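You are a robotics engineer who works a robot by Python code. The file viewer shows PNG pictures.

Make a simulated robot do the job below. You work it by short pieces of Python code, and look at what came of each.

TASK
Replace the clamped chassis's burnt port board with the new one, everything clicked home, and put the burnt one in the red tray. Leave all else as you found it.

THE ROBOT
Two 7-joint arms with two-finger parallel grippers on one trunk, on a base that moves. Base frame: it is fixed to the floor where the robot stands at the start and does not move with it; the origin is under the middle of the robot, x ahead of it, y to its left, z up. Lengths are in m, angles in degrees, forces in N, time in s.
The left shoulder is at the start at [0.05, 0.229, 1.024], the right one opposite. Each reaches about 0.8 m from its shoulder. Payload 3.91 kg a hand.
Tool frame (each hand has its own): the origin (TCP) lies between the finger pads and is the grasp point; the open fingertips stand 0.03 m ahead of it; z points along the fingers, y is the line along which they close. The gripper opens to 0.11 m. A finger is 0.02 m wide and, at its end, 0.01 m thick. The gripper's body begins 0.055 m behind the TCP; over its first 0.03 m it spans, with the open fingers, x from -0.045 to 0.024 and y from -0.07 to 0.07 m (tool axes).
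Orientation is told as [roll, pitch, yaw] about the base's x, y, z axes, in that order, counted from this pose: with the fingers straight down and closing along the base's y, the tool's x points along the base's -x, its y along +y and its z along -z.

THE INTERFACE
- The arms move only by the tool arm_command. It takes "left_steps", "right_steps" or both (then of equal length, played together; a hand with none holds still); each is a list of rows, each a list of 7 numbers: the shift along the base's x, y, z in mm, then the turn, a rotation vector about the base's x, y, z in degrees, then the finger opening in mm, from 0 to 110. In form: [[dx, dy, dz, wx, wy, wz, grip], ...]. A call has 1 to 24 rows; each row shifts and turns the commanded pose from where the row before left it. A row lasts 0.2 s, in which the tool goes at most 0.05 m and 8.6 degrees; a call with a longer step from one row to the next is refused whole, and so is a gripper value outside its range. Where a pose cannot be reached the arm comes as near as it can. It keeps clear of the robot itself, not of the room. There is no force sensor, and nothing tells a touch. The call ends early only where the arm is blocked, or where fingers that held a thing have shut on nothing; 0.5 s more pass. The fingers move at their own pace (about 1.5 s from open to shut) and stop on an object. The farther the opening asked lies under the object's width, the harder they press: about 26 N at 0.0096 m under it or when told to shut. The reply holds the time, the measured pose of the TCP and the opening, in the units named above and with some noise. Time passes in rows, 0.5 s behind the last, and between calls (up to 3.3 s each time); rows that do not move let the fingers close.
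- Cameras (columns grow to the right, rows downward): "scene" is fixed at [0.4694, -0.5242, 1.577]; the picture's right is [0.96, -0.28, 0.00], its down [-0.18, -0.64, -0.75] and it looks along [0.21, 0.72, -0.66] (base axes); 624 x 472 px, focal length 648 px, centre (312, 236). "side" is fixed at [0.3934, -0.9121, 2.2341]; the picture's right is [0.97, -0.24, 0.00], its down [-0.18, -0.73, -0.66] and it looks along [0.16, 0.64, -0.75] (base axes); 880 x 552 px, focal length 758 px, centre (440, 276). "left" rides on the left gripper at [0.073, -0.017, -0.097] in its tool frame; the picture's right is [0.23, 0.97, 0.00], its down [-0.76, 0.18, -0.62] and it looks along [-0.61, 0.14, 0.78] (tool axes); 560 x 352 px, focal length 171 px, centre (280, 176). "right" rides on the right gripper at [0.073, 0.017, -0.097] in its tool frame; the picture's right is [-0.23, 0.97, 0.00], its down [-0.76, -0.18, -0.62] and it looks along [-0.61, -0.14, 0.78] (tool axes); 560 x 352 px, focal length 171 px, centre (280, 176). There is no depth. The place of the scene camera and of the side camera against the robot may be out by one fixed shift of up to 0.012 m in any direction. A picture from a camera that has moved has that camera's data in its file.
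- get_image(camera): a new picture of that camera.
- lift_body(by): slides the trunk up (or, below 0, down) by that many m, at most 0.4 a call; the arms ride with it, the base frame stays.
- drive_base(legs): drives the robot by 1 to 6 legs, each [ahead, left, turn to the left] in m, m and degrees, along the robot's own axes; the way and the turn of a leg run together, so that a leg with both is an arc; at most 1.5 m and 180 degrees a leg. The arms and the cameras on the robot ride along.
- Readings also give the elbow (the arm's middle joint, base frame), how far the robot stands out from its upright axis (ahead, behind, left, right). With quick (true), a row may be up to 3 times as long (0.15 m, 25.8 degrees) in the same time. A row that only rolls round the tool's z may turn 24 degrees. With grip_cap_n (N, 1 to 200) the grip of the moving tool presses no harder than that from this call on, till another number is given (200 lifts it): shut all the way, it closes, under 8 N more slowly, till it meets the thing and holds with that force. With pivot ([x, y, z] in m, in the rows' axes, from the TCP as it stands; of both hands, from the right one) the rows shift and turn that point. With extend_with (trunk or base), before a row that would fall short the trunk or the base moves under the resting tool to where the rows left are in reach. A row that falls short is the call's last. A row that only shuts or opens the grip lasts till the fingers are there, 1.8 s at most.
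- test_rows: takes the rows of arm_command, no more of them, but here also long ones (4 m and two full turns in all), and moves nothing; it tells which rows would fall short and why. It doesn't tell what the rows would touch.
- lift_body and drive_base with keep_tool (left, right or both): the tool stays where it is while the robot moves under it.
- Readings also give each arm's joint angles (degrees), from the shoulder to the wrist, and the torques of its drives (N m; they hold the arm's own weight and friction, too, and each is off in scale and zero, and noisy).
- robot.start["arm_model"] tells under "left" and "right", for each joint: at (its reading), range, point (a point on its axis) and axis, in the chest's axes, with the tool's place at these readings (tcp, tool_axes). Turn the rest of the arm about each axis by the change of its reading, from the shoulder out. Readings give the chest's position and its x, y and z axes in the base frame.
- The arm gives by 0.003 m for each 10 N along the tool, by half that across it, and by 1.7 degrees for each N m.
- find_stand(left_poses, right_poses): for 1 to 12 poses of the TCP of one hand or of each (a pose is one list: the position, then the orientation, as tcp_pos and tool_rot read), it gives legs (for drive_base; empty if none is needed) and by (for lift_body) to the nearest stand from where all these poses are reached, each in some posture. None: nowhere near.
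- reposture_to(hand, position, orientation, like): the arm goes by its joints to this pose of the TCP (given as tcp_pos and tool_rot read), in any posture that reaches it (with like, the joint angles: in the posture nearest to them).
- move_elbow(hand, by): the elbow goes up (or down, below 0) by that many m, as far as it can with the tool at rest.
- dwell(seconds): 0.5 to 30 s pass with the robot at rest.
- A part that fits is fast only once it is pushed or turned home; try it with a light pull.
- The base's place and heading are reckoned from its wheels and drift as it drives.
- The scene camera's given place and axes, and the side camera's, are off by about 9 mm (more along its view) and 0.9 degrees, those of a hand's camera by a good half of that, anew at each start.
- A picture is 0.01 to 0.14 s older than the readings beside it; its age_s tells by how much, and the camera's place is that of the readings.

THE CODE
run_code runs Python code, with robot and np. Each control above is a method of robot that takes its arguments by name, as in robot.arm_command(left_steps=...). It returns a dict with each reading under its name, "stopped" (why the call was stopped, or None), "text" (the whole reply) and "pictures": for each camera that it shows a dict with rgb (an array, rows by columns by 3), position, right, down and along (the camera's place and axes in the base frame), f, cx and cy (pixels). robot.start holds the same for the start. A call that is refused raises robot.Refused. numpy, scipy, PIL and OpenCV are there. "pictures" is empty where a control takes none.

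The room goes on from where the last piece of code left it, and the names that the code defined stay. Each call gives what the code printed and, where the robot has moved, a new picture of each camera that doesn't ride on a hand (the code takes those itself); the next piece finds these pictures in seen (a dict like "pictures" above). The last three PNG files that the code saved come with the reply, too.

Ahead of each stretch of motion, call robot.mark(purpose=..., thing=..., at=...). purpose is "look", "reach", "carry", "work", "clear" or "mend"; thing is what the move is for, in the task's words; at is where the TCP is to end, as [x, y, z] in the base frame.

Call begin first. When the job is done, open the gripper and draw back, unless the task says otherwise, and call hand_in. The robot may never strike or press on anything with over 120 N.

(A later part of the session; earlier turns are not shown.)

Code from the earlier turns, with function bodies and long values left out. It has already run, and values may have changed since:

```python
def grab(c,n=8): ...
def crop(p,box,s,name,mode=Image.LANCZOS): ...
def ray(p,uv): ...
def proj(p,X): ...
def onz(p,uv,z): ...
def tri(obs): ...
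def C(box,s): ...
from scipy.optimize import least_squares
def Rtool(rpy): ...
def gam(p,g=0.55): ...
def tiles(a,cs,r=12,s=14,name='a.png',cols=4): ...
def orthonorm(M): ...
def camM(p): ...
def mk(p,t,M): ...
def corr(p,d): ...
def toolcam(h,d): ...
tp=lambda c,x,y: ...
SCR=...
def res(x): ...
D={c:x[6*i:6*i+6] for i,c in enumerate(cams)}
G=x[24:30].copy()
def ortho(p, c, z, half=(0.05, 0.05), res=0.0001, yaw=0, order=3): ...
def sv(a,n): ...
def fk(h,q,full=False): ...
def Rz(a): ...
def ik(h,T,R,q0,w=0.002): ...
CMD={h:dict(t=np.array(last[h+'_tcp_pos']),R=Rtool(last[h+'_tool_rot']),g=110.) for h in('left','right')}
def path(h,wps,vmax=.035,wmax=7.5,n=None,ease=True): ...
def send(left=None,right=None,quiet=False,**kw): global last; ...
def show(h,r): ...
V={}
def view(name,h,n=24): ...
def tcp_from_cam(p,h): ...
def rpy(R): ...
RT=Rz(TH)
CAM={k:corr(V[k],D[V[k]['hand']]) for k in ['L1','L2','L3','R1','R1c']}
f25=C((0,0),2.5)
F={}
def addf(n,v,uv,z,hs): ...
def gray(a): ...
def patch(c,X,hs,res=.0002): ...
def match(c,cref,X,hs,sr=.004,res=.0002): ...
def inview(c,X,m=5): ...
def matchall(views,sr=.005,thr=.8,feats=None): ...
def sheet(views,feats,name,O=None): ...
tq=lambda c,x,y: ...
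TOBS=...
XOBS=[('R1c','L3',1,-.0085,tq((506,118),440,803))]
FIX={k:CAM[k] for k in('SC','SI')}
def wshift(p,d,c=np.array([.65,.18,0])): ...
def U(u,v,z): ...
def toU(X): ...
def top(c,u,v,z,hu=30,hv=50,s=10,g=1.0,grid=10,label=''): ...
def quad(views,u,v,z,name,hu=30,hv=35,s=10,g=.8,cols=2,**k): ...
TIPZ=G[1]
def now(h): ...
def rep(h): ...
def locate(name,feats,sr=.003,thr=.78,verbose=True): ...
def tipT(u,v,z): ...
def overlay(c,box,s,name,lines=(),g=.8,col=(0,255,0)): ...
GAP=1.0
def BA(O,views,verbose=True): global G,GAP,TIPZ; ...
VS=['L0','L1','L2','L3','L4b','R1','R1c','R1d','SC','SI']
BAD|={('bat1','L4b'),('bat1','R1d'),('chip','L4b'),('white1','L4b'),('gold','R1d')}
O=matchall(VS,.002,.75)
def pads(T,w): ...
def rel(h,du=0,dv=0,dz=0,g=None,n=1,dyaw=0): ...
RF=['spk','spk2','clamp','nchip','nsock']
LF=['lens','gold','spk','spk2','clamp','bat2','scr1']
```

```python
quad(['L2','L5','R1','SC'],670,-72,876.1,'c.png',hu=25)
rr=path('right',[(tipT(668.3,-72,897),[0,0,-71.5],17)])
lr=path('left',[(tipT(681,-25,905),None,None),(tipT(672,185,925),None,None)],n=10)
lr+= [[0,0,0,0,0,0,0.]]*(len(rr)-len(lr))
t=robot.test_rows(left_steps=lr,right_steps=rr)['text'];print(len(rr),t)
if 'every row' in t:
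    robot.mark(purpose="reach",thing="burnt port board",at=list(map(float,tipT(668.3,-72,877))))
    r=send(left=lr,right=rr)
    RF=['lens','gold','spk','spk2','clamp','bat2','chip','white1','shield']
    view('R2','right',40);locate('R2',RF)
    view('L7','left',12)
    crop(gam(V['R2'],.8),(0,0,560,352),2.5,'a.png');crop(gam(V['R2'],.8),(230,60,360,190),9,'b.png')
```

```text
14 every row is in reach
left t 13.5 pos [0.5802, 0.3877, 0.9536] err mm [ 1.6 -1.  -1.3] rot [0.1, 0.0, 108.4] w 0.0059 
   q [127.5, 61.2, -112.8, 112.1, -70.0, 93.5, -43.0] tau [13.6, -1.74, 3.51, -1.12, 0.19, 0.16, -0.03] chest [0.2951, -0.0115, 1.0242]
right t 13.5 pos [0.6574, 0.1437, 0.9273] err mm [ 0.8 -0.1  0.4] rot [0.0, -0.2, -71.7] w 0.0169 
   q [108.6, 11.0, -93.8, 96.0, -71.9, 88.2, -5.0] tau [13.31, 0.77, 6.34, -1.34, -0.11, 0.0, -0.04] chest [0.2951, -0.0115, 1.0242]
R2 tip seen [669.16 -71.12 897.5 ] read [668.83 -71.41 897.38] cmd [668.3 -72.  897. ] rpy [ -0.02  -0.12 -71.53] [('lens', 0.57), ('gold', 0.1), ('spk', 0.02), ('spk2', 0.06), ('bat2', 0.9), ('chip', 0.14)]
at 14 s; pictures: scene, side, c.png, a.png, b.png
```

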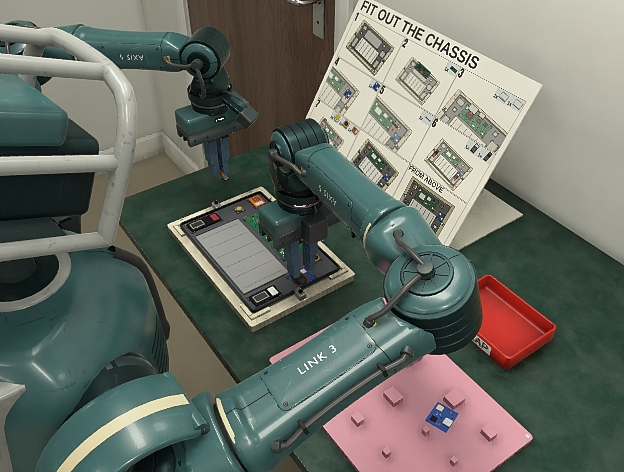

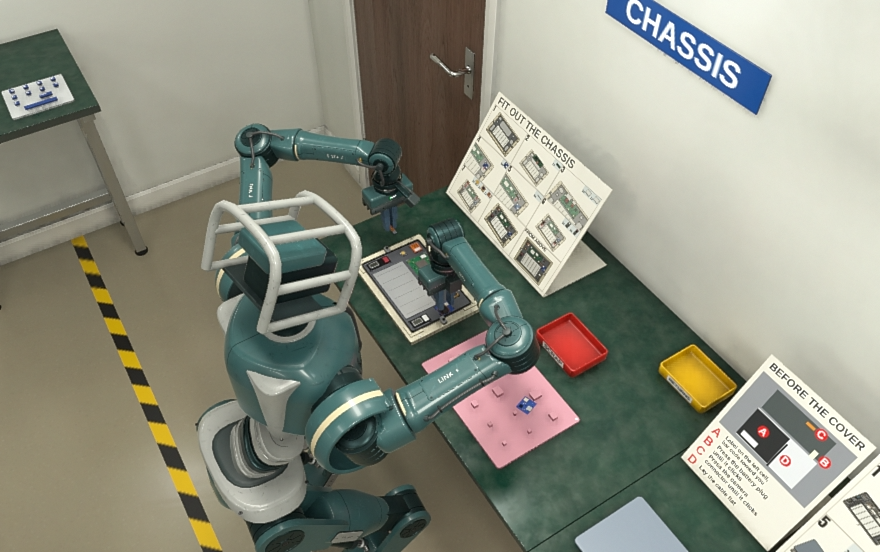

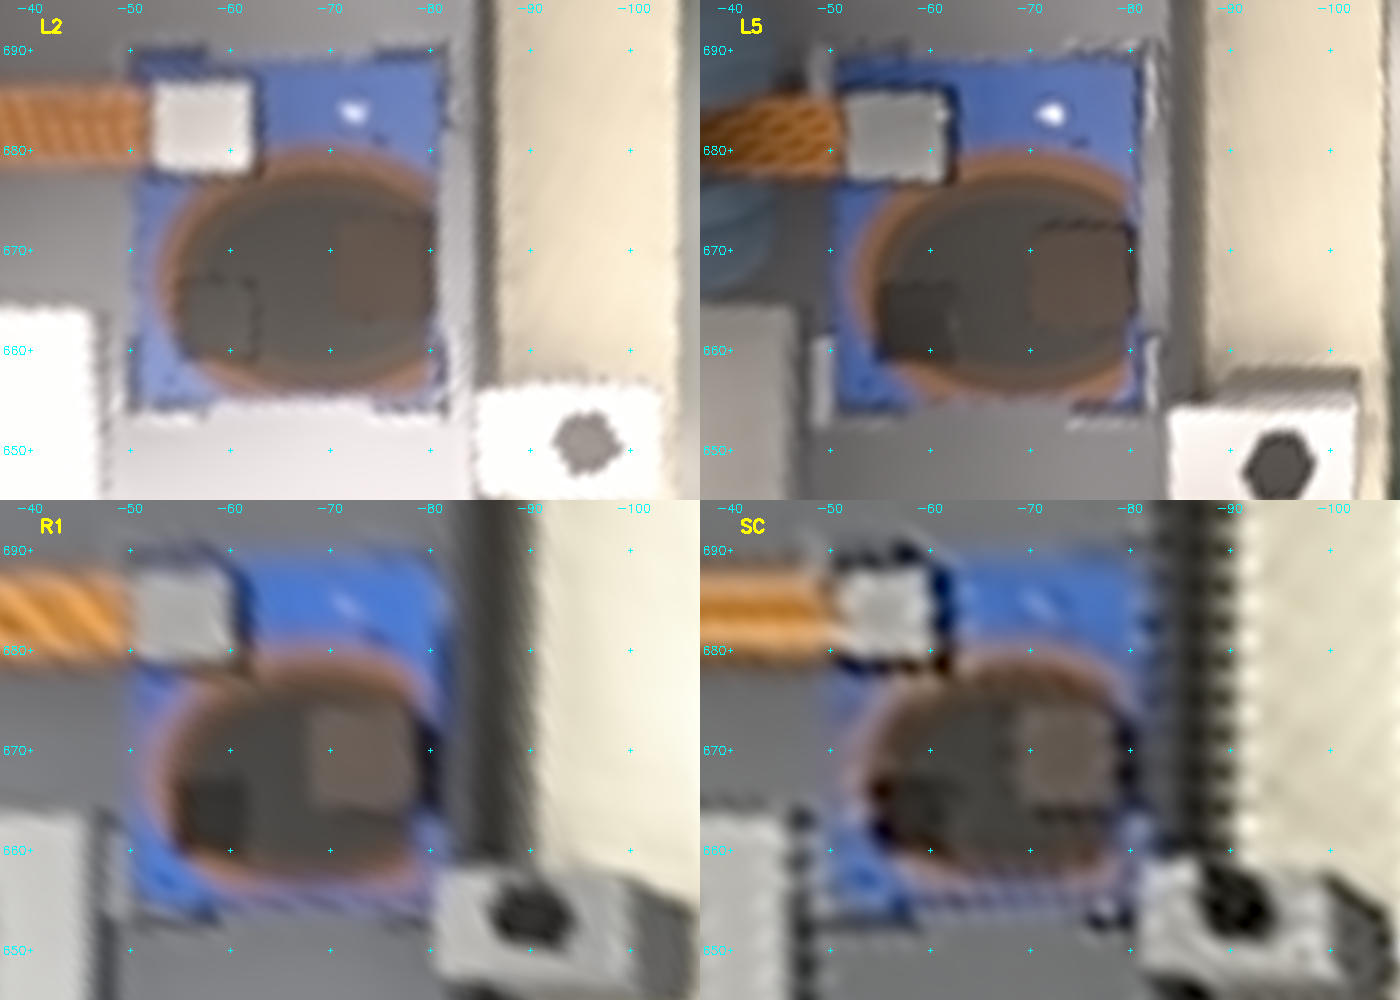

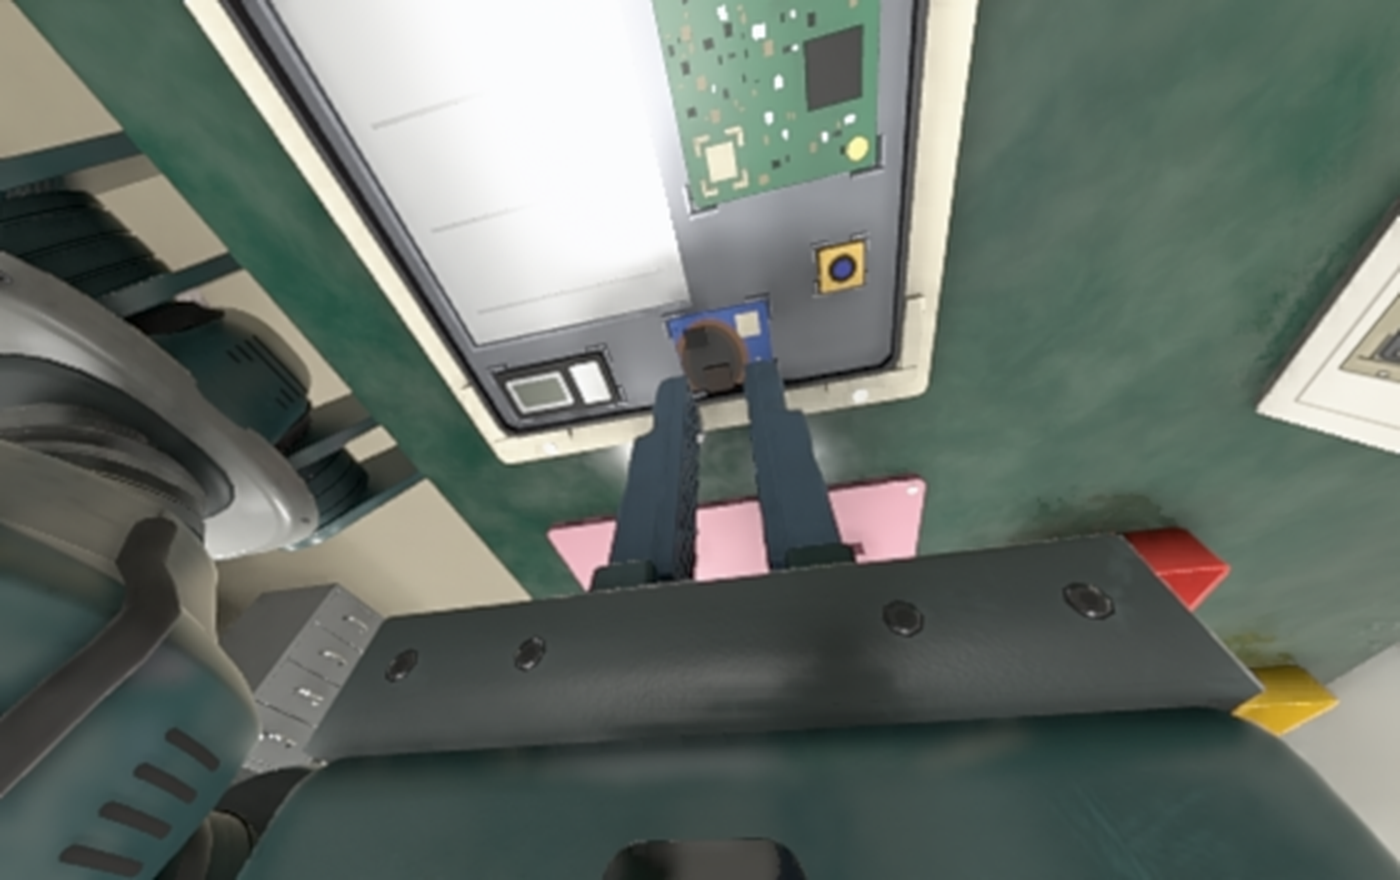

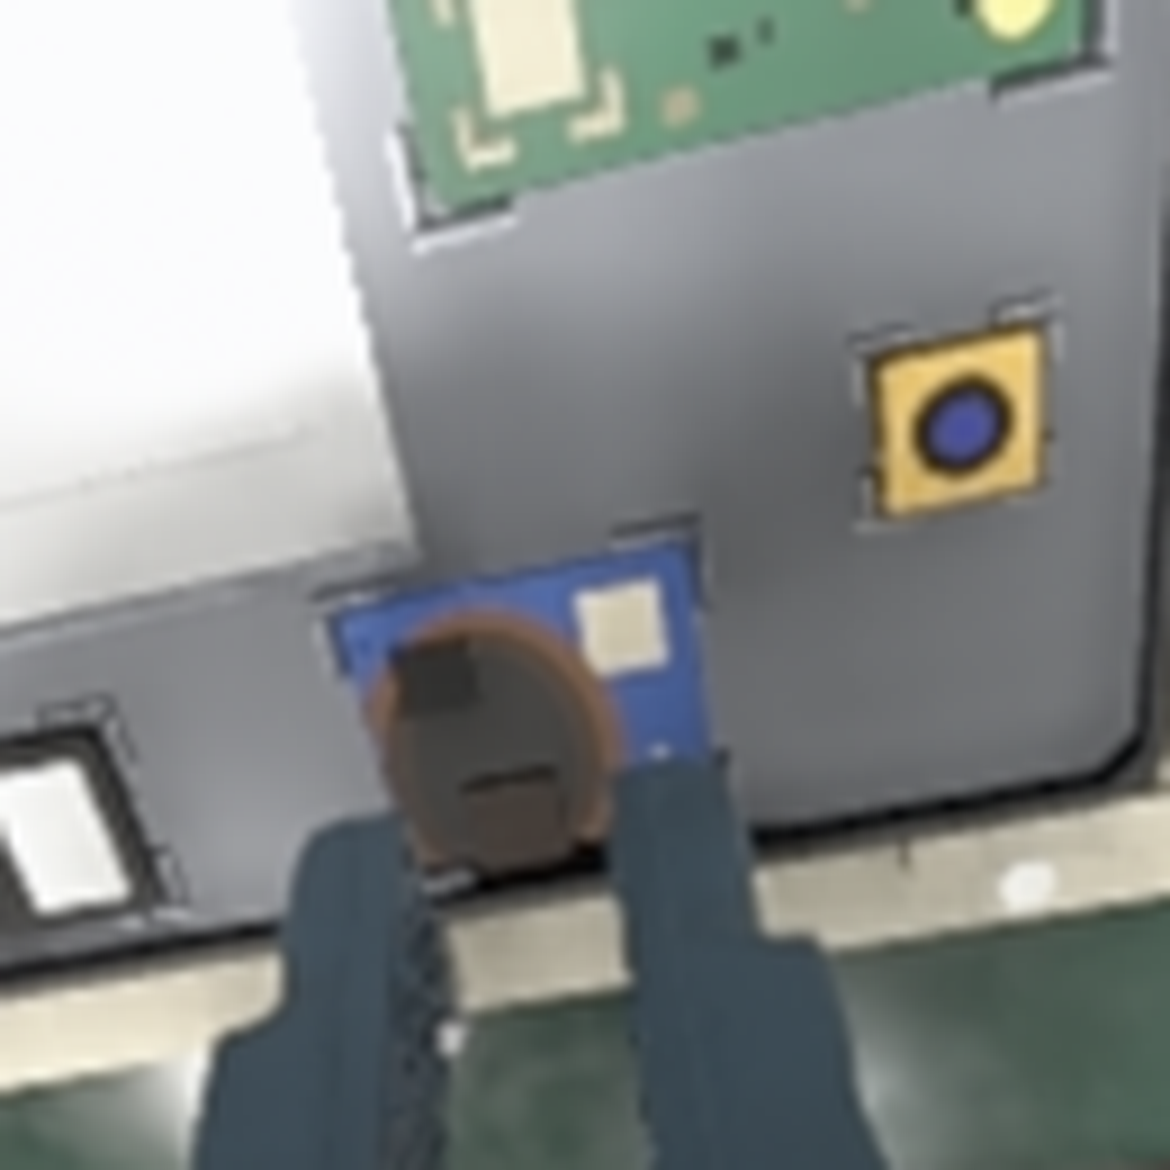

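```python
b9=C((230,60),9)
TOBS+=[('right',1,-.0085,b9(403,812)),('right',1,.0085,b9(617,770))]
F['bchip']=[U(663,-58.5,877),.0055,'R2'];F['bport']=[U(668.2,-75.7,879),.006,'L2'];F['burn']=[U(677,-70,876.1),.004,'L5']
F['cam']=[U(714.3,-45,877.8),.008,'R2']
VS=['L0','L1','L2','L3','L4b','L5','L6','R1','R1c','R1d','R2','SC','SI']
BAD|={('bat1','L5'),('bat1','L6'),('plugB','L6'),('plugA','L5'),('plugA','L6'),('plugA','R2'),('plugB','R2'),('bat2','R2'),('clamp','R2'),('burn','R2'),('white1','L5'),('white1','L6')}
O=matchall(VS,.002,.75);BA(O,VS)
quad(['L5','R2','R1','SC'],670,-68,876.1,'a.png',hu=25)
quad(['L5','R2','R1','SC'],670,-68,879.1,'b.png',hu=25,g=.6)
```

```text
cost 108.16105218091853 333
{'left': array([-1.0749, -1.1951, -9.6805,  0.3722, -0.142 ,  0.2378]), 'right': array([-5.4916, -6.1123,  1.7416, -0.4571, -0.2702, -0.9875])} [0.2159 0.6386 0.8405 0.0788 0.0755 0.0566 0.1456 0.6448 0.8313 0.098  0.0578 0.0505]
G [  9.46    29.872   22.9026  46.2717  25.4036 -63.9428] 0.9847323236994001 [0.0932 0.967  0.42   0.3109 0.1782 1.0235 0.1318] drift [-7.208   1.9996  0.0959]
L0 [ 0.01 -0.46  0.23  0.03 -0.02 -0.02] 20 0.12 [('bchip', np.float64(0.6))] [ 556.54    2.61 1065.01]
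L1 [ 0.09  0.17  0.19 -0.02  0.    0.02] 5 0.12 [] [ 800.5    82.39 1065.38]
L2 [ 0.17 -0.22 -0.01  0.   -0.01  0.02] 19 0.11 [] [692.41 -24.91 930.95]
L3 [ 1.47 -0.39  0.02  0.01  0.02 -0.  ] 14 0.1 [('bat1', np.float64(0.8))] [683.42 -33.18 895.87]
L4b [-0.72  0.61 -0.03 -0.02  0.01 -0.01] 13 0.09 [] [682.62 -34.14 875.94]
L5 [-0.05 -0.17 -0.9   0.   -0.    0.07] 12 0.14 [] [681.87 -34.4  875.38]
L6 [ 0.19  1.11  0.11 -0.02  0.02 -0.08] 13 0.08 [] [682.12 -35.75 883.16]
R1 [ 0.   -0.13 -0.15  0.01 -0.02  0.01] 12 0.09 [] [ 646.62 -293.28  981.02]
R1c [-0.08  0.02  0.05  0.   -0.02  0.02] 10 0.15 [('bat1', np.float64(0.7))] [ 647.34 -293.58  981.08]
R1d [-0.04  0.04  0.15 -0.   -0.01  0.01] 9 0.11 [] [ 647.26 -293.56  981.15]
R2 [ 0.17 -0.25 -0.06  0.01  0.02 -0.03] 10 0.11 [('bat1', np.float64(1.4))] [669.09 -71.22 897.28]
SC [ 6.61  2.82 -3.69  0.18 -0.37 -0.07] 20 0.08 [] 
SI [ 1.81  5.69 -2.54  0.21 -0.07 -0.25] 16 0.13 [] 
lens uv [714.3 -45.3 878.8] [0.26 0.29 1.09]
chip uv [712.7   3.9 876.9] [0.28 0.33 1.11]
gold uv [719.2 -14.5 876.7] [0.27 0.32 1.1 ]
plugA uv [681.6  -9.6 879.3] [0.29 0.39 1.14]
plugB uv [681.8 -58.2 879.4] [0.27 0.29 1.1 ]
clamp uv [651.6 -96.4 882.8] [0.27 0.25 1.08]
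scr1 uv [722.3 -99.9 871.5] [0.27 0.27 1.15]
spk uv [620.  -68.2 878.6] [0.28 0.26 1.08]
spk2 uv [598.4 -68.  878.7] [0.29 0.27 1.08]
bat1 uv [661.4 -44.7 876.1] [0.3  0.33 1.11]
bat2 uv [581.1 -46.6 875.4] [0.36 0.29 1.1 ]
bat3 uv [664.8 111.4 875.9] [0.4  0.6  1.14]
bat4 uv [584.2 115.  875.9] [0.43 0.51 1.12]
red uv [632.1 133.7 878.6] [0.42 0.56 1.11]
spk3 uv [598.6 134.6 878.9] [0.44 0.55 1.11]
stud uv [ 749.9 -168.2  866.1] [0.42 0.37 1.23]
white2 uv [712.   94.8 877.8] [0.37 0.48 1.18]
yellow uv [675.5 131.1 879.4] [0.5  0.92 1.42]
nchip uv [ 671.4 -362.9  866.4] [0.54 0.43 1.3 ]
nsock uv [ 689.2 -356.2  866.6] [0.58 0.42 1.3 ]
white1 uv [679.1  33.7 877.8] [0.4  0.54 1.19]
bchip uv [663.  -58.5 877.1] [0.27 0.27 1.09]
bport uv [668. -76. 877.] [0.31 0.29 1.25]
burn uv [677.  -70.1 876.8] [0.27 0.27 1.1 ]
cam uv [714.  -44.7 878.5] [0.26 0.29 1.1 ]
at 14 s; pictures: a.png, b.png
```

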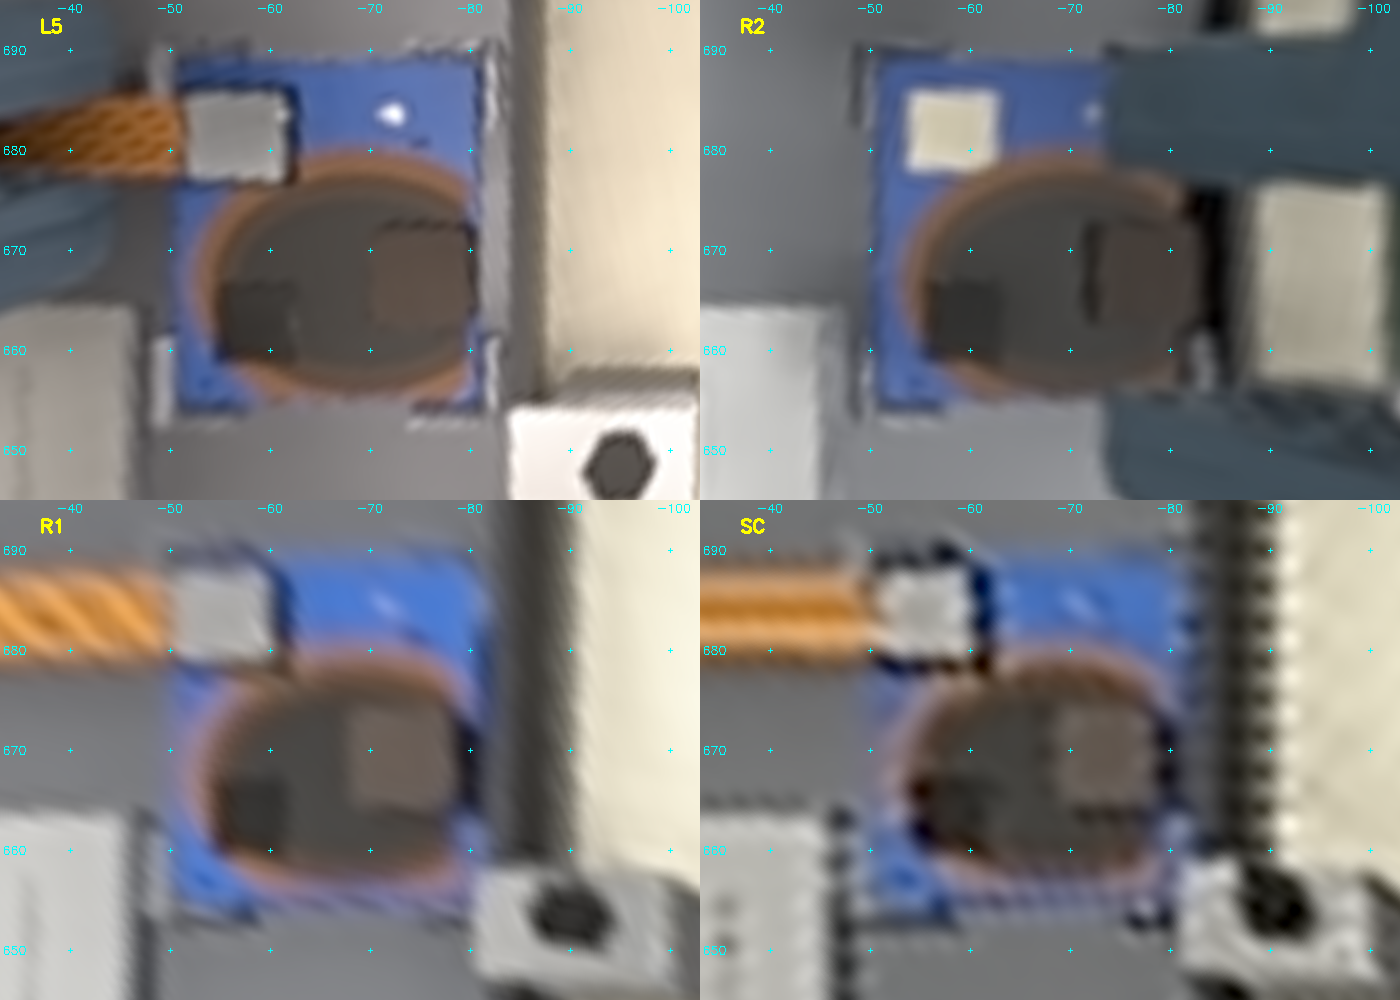

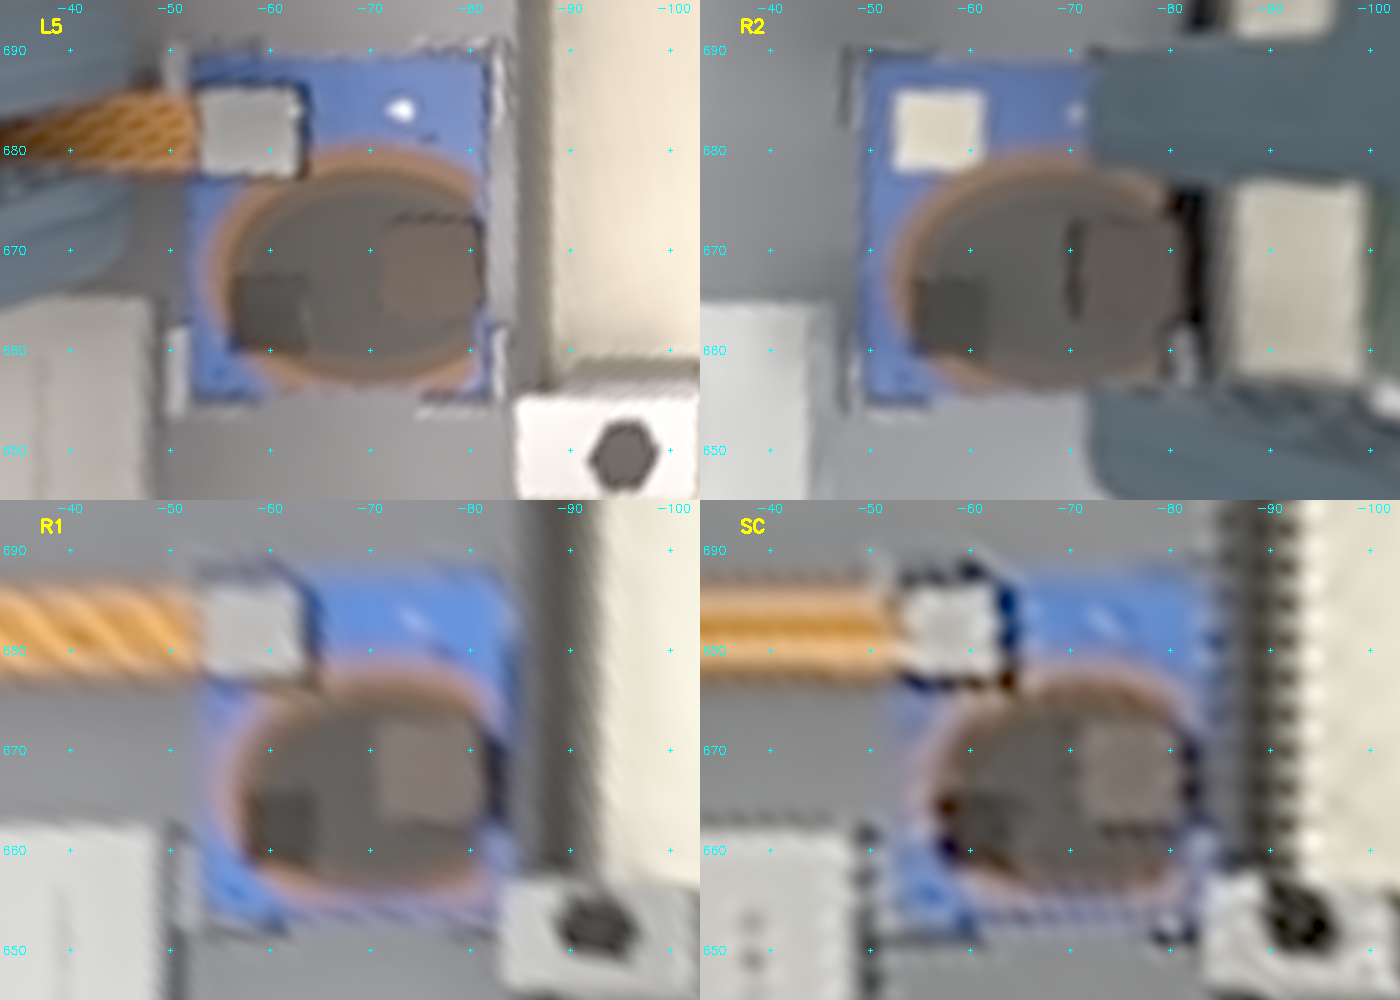

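```python
F['sockA']=[onz(CAM['R2'],f25(721,161),.8772),.009,'R2']
F['chipR']=[F['chip'][0].copy(),.009,'R2'];F['goldR']=[F['gold'][0].copy(),.0045,'R2'];F['spkR']=[F['spk'][0].copy(),.012,'R2'];F['spk2R']=[F['spk2'][0].copy(),.012,'R2'];F['scr1R']=[F['scr1'][0].copy(),.005,'R2']
RF=['cam','goldR','spkR','spk2R','chipR','sockA','scr1R']
print(toU(F['sockA'][0]))
r=send(right=path('right',[(tipT(667.3,-73.4,876.5),None,None)],n=4))
view('R3','right',30);locate('R3',RF)
def scn(name,n=6):
    p=grab('scene',n);CAM[name]=dict(CAM['SC'],f32=p['f32'],rgb=p['rgb']);return CAM[name]
overlay(CAM['R3'],(245,95,335,185),12,'a.png',pads(V['R3']['T'],16.9),g=.7)
overlay(scn('SC3'),(270,245,330,305),16,'b.png',pads(V['R3']['T'],16.9),g=.7);
```

```text
[681.8743  -8.3316 877.2   ]
right t 14.5 pos [0.6571, 0.1436, 0.9075] err mm [1.  1.5 1.1] rot [0.1, -0.2, -71.4] w 0.0169 
   q [106.9, 11.5, -95.2, 97.4, -73.9, 86.3, -4.6] tau [10.97, 1.09, 4.53, -0.58, -0.17, 0.08, 0.06] chest [0.295, -0.0115, 1.0243]
R3 tip seen [668.96 -72.63 878.32] read [668.48 -73.42 878.09] cmd [667.3 -73.4 876.5] rpy [  0.15   0.01 -71.38] [('cam', 0.05), ('goldR', 0.11), ('spkR', 0.02), ('spk2R', 0.09), ('chipR', 0.86), ('sockA', 0.1), ('scr1R', 0.18)]
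at 15 s; pictures: scene, side, a.png, b.png
```

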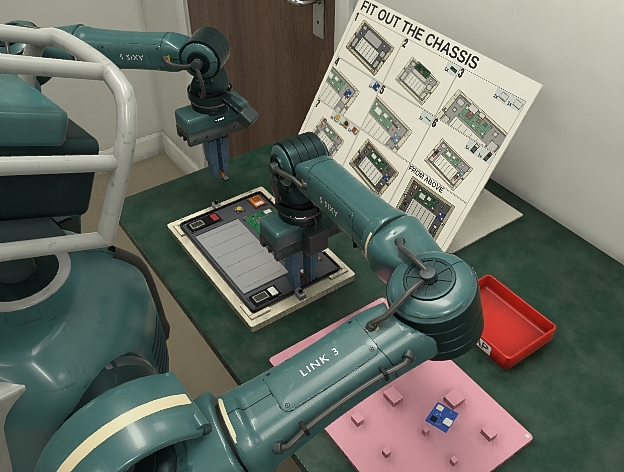

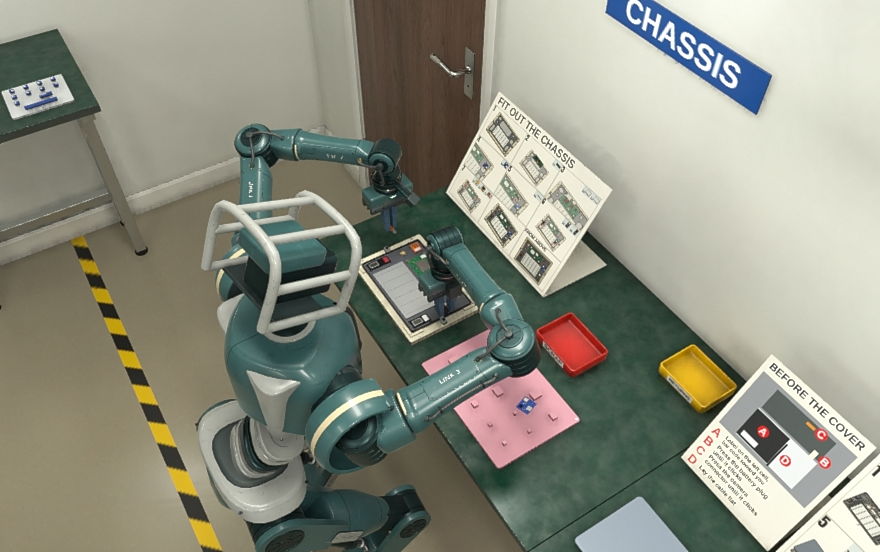

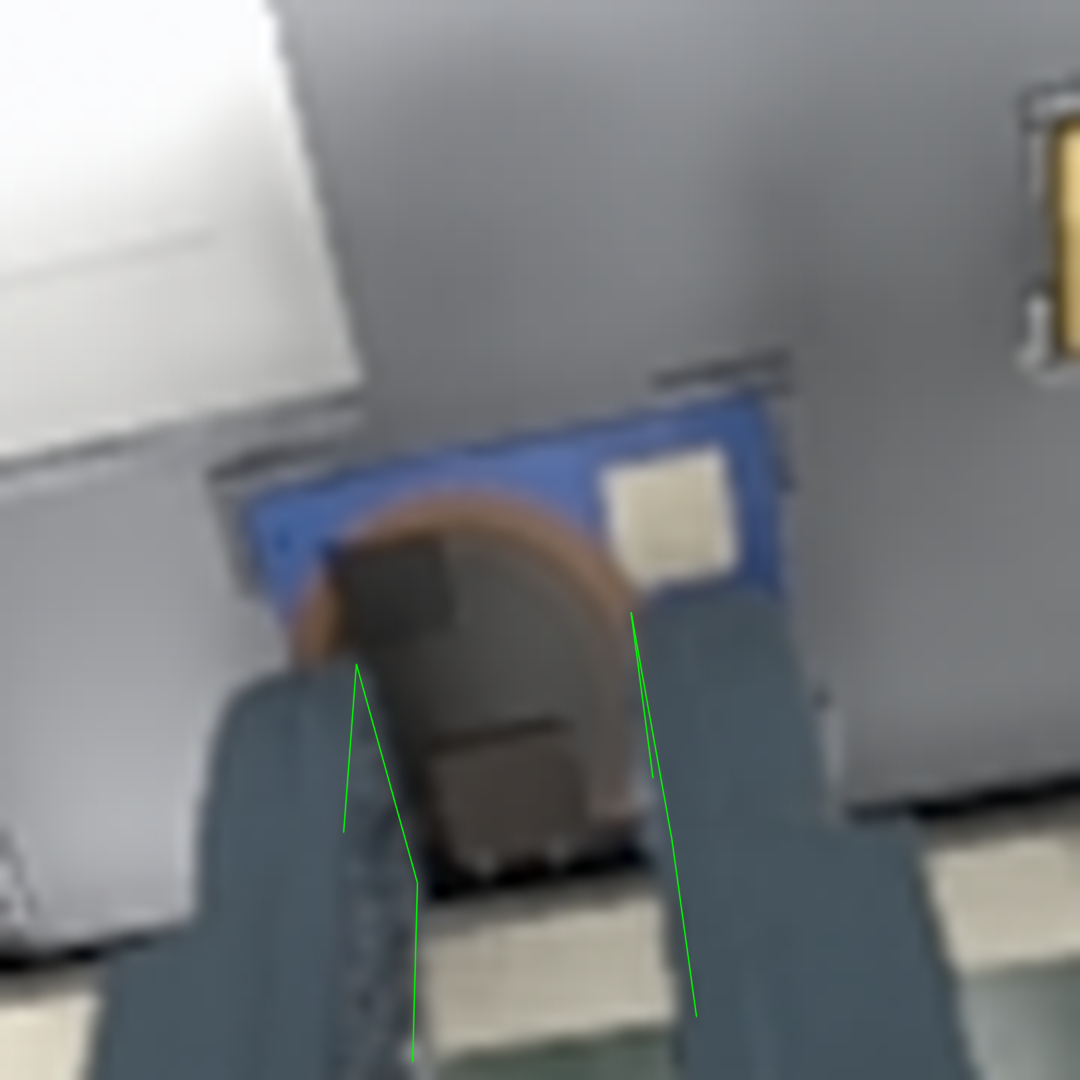

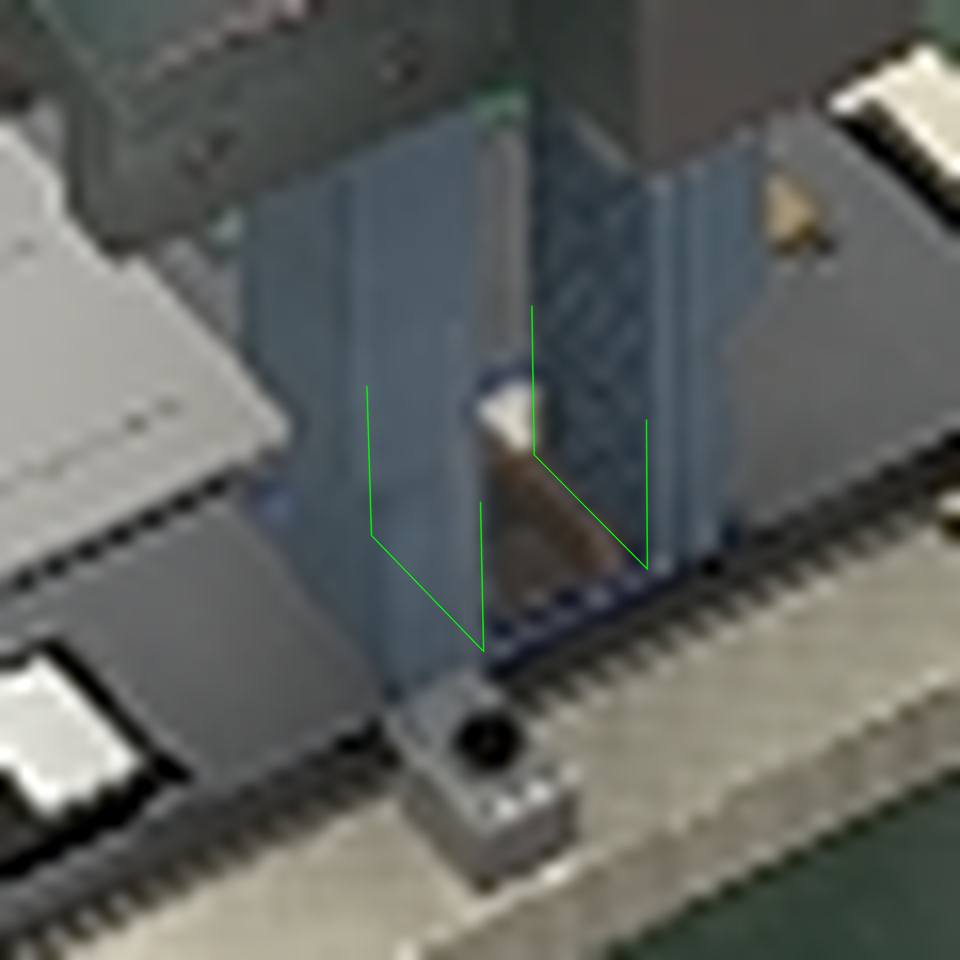

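```python
RF=['cam','goldR','spkR','spk2R','sockA','scr1R']
r=send(right=rel('right',-.9,2.0,0))
view('R4','right',30);locate('R4',RF)
overlay(CAM['R4'],(245,95,335,185),12,'a.png',pads(V['R4']['T'],16.9),g=.7)
overlay(scn('SC4'),(270,245,330,305),16,'b.png',(),g=.7);
```

```text
right t 14.9 pos [0.6569, 0.1435, 0.9075] err mm [ 2.3 -0.2  1.1] rot [0.2, -0.3, -71.5] w 0.0169 
   q [106.9, 11.3, -95.1, 97.4, -73.9, 86.4, -4.5] tau [10.79, -1.38, 4.78, 0.12, 0.36, -0.37, 0.13] chest [0.2951, -0.0119, 1.0243]
R4 tip seen [668.76 -72.68 878.25] read [668.3  -73.46 878.11] cmd [666.4 -71.4 876.5] rpy [  0.17  -0.09 -71.42] [('cam', 0.03), ('goldR', 0.09), ('spkR', 0.04), ('spk2R', 0.08), ('sockA', 0.02), ('scr1R', 0.13)]
at 15 s; pictures: scene, side, a.png, b.png
```

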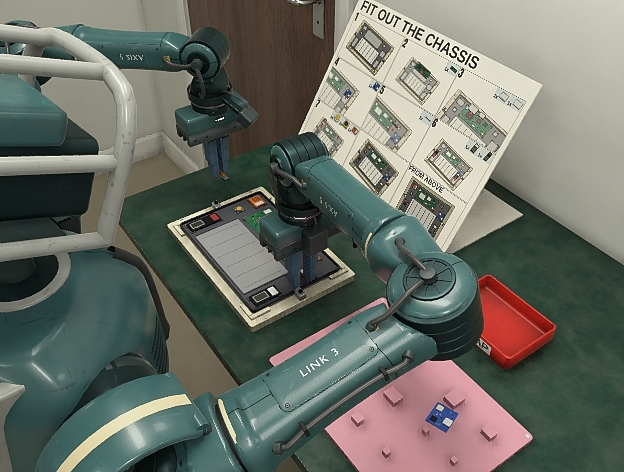

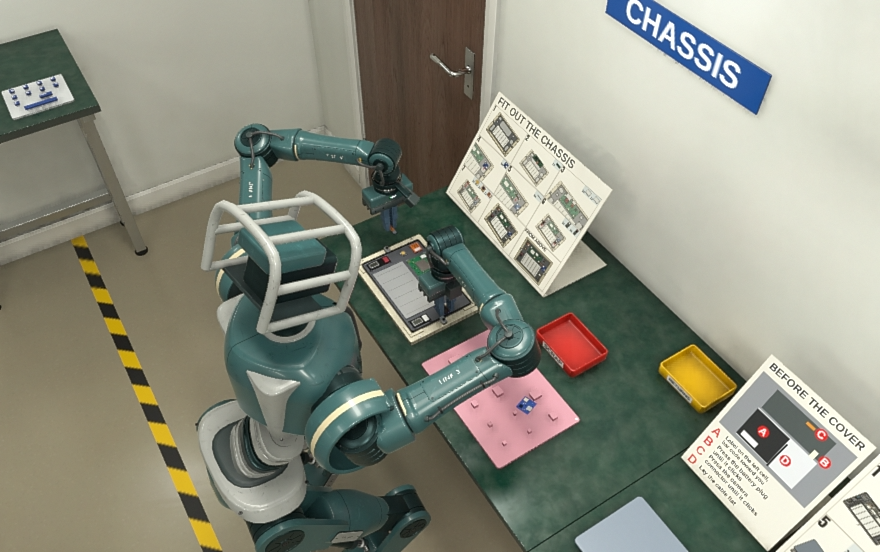

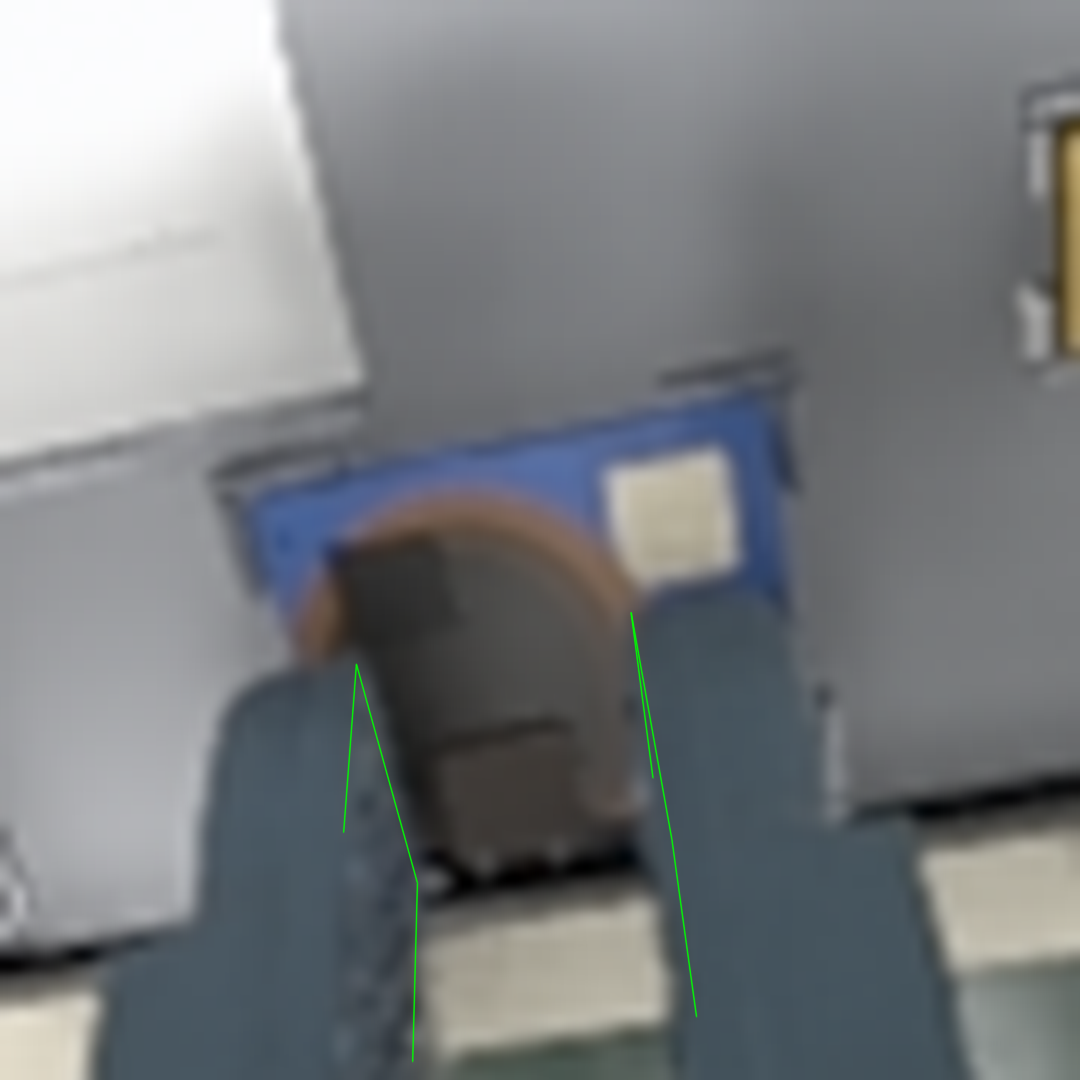

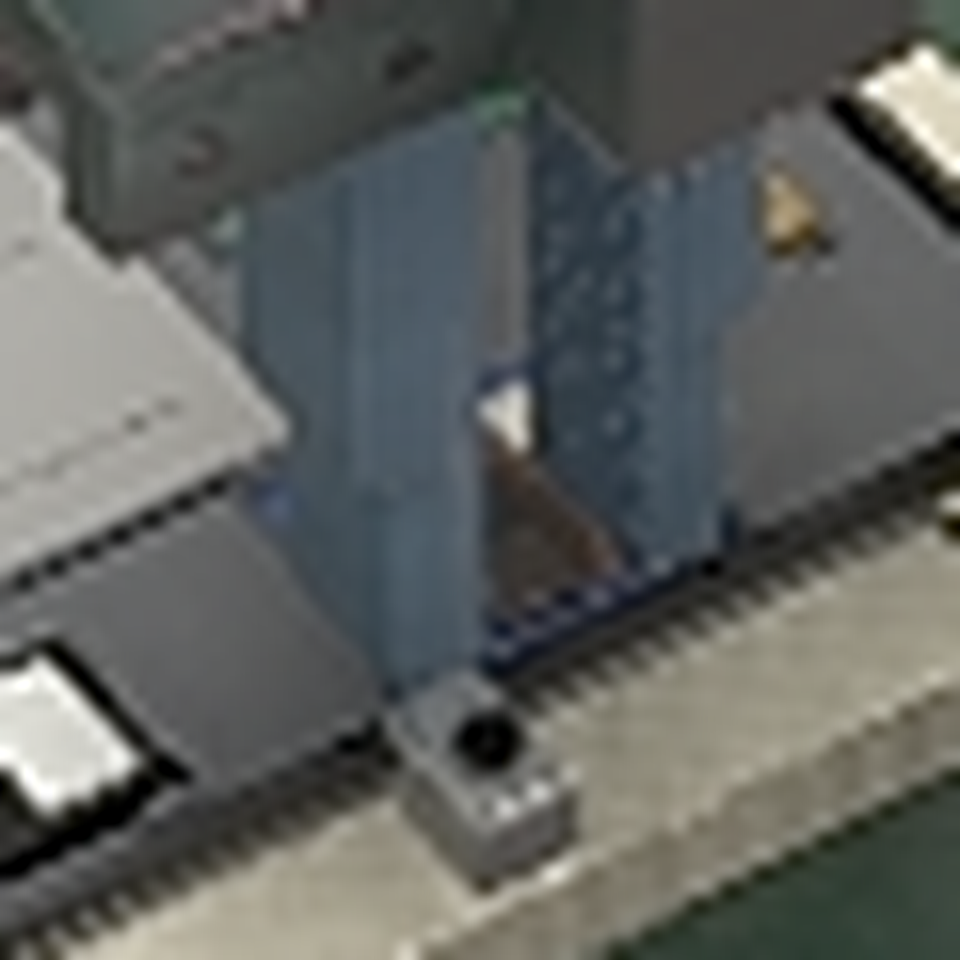

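```python
r=send(right=rel('right',g=0),grip_cap_n=20)
view('R5','right',30);locate('R5',RF)
overlay(CAM['R5'],(245,95,335,185),12,'a.png',(),g=.7)
overlay(scn('SC5'),(270,245,330,305),16,'b.png',(),g=.7);print(r['left_gripper_width'])
```

```text
right t 16.1 pos [0.6556, 0.1425, 0.908] err mm [ 1.  -1.2  1.6] rot [0.0, -0.3, -71.5] w 0.0089 
   q [106.9, 11.2, -95.1, 97.4, -73.8, 86.5, -4.3] tau [10.8, -0.3, 5.04, -0.61, -0.12, -0.93, 0.09] chest [0.295, -0.0119, 1.0242]
R5 tip seen [667.37 -72.04 878.2 ] read [667.72 -73.2  879.19] cmd [666.4 -71.4 876.5] rpy [ -0.04  -0.18 -71.45] [('cam', 0.05), ('goldR', 0.07), ('spkR', 0.05), ('spk2R', 0.08), ('sockA', 0.08), ('scr1R', 0.32)]
0.0059
at 16 s; pictures: scene, side, a.png, b.png
```

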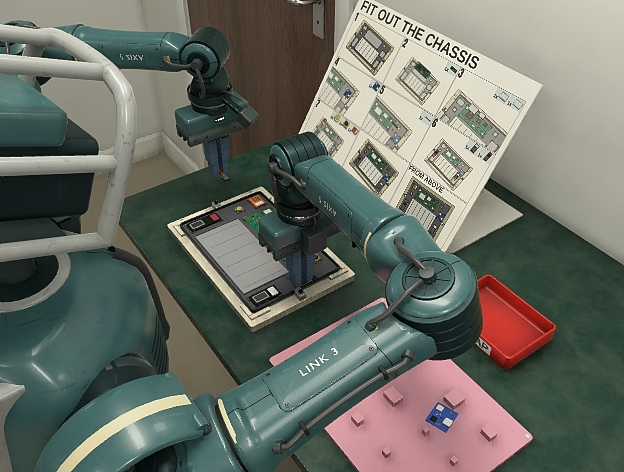

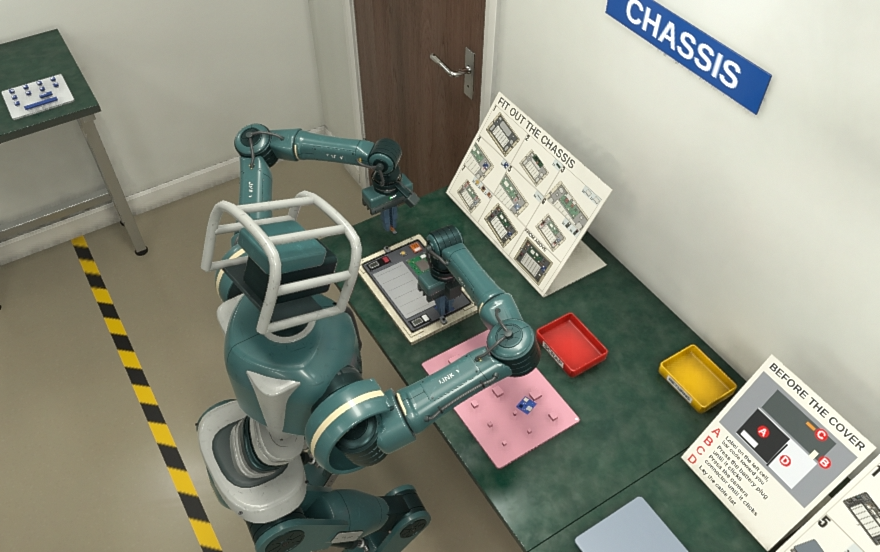

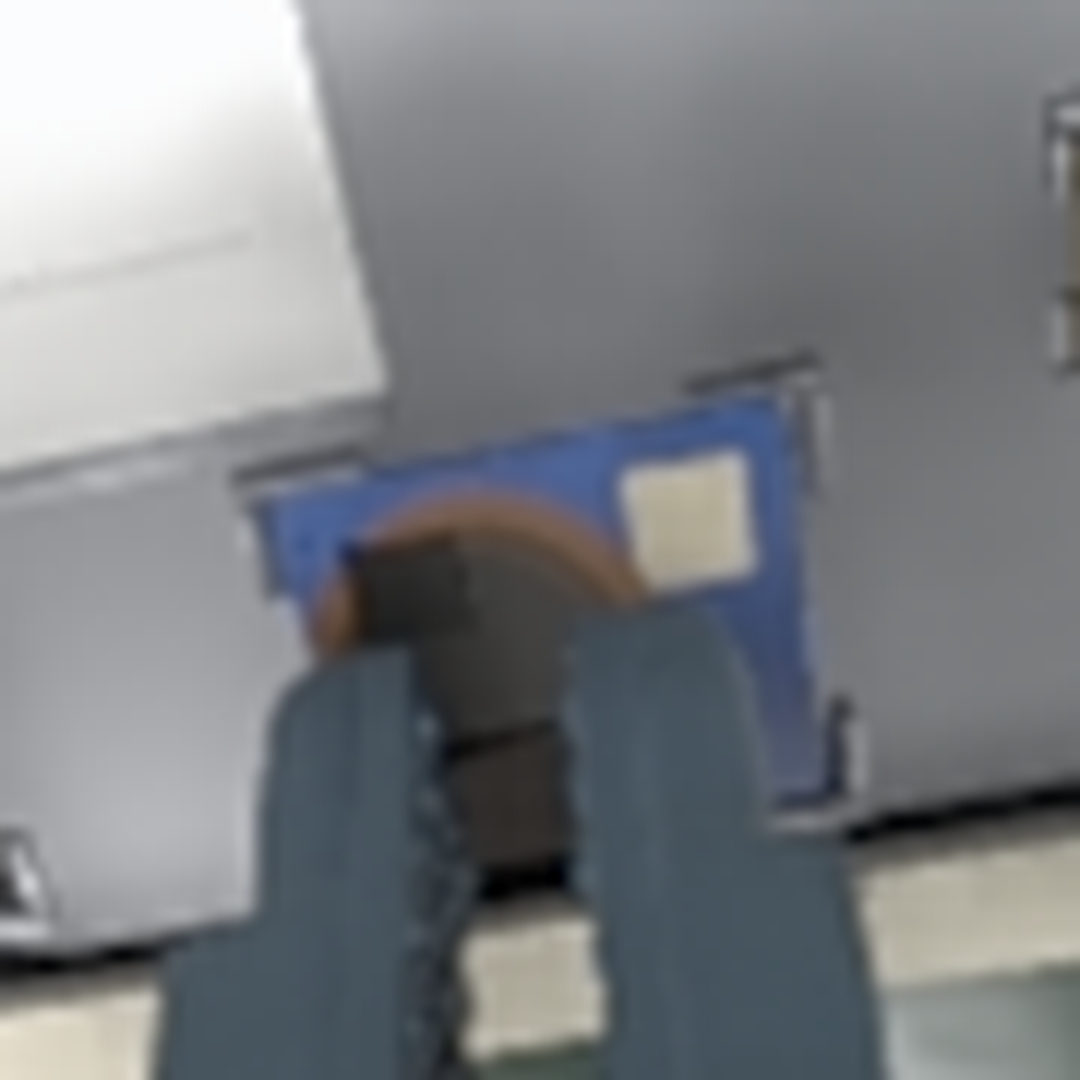

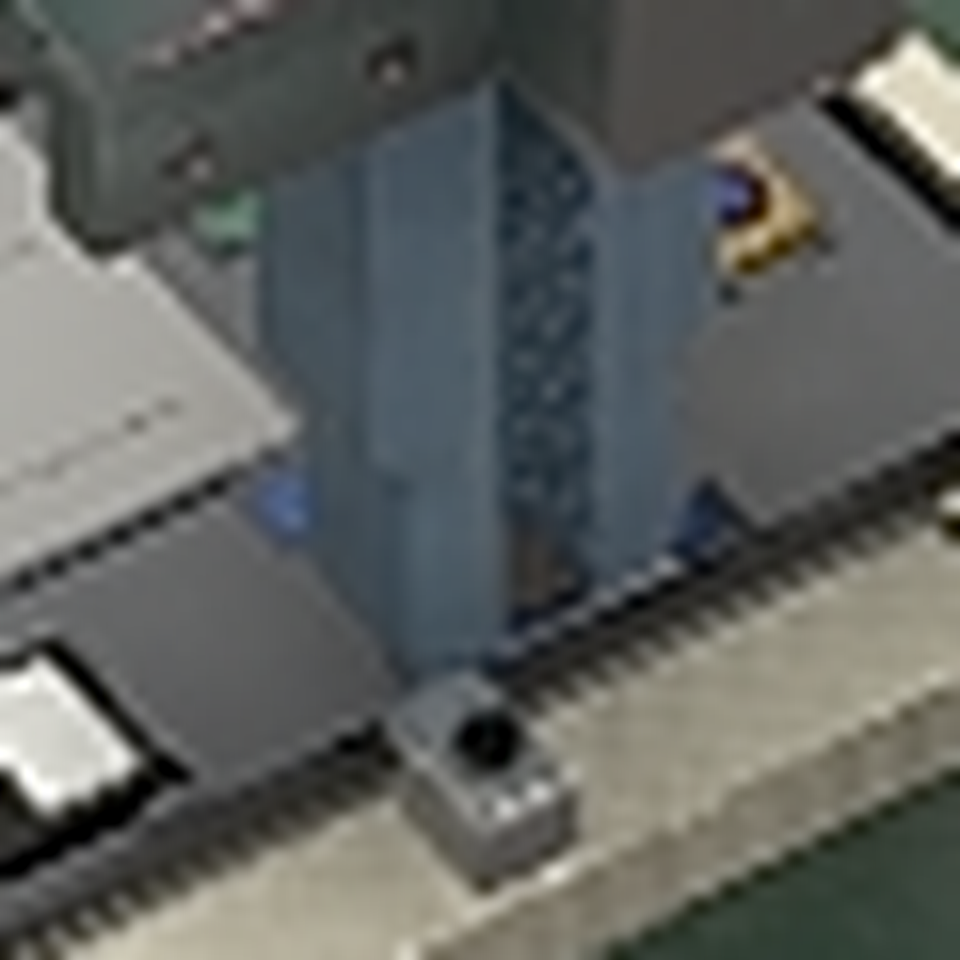

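```python
robot.mark(purpose="work",thing="burnt port board",at=list(map(float,CMD['right']['t']+[0,0,.012])))
r=send(right=rel('right',0.4,-0.5,2)+rel('right',0,0,10,n=5))
view('R6','right',24);locate('R6',RF)
overlay(CAM['R6'],(245,95,335,185),12,'a.png',(),g=.7)
overlay(scn('SC6'),(270,245,330,305),16,'b.png',(),g=.7);print(r['left_gripper_width'])
```

```text
right t 17.3 pos [0.6556, 0.1439, 0.9153] err mm [ 0.4  0.5 -3.1] rot [0.1, 0.1, -71.5] w 0.0 
   q [107.5, 11.4, -94.4, 97.2, -73.2, 87.0, -4.5] tau [13.35, 1.56, 6.67, -1.32, 0.04, 0.11, 0.1] chest [0.2952, -0.0114, 1.0242]
STOPPED clock: 17.3
left_tcp_pos: [0.5803, 0.3877, 0.9538]
left_tool_rot: [0.1, 0.0, 108.4]
left_gripper_width: 0.0059
left_joint angles: [127.5, 61.2, -112.8, 112.1, -70.0, 93.5, -43.0]
left_joint torques: [12.74, -2.03, 3.25, -1.33, 0.14, 0.15, -0.03]
left_elbow: [0.31, 0.5147, 1.1199]
right_tcp_pos: [0.6556, 0.1439, 0.9153]
right_tool_rot: [0.1, 0.1, -71.5]
right_gripper_width: 0.0
right_joint angles: [107.5, 11.4, -94.4, 97.2, -73.2, 87.0, -4.5]
right_joint torques: [13.35, 1.56, 6.67, -1.32, 0.04, 0.11, 0.1]
right_elbow: [0.7102, -0.1507, 1.1151]
right joints allow a turn about the tool's z of: [220.0, -170.0]
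trunk travel left (down, up): [-0.244, 0.259]
robot x, y, heading: [0.2947, -0.0121, 19.4]
stands out: [0.457, 0.295, 0.561, 0.321]
chest position: [0.2952, -0.0114, 1.0242]
chest axes: [[0.9439, 0.3302, 0.0], [-0.3302, 0.9439, -0.0001], [0.0, 0.0001, 1.0]]
stopped in row 5 (right hand): the held thing left the tool; the commanded pose is now the measured one
R6 tip seen [668.21 -71.34 885.39] read [667.15 -73.29 887.86] cmd [666.8 -71.9 888.5] rpy [  0.13   0.12 -71.43] [('cam', 0.04), ('goldR', 0.15), ('spkR', 0.12), ('spk2R', 0.14), ('sockA', 0.05), ('scr1R', 0.04)]
0.0059
at 17 s; pictures: scene, side, a.png, b.png
```

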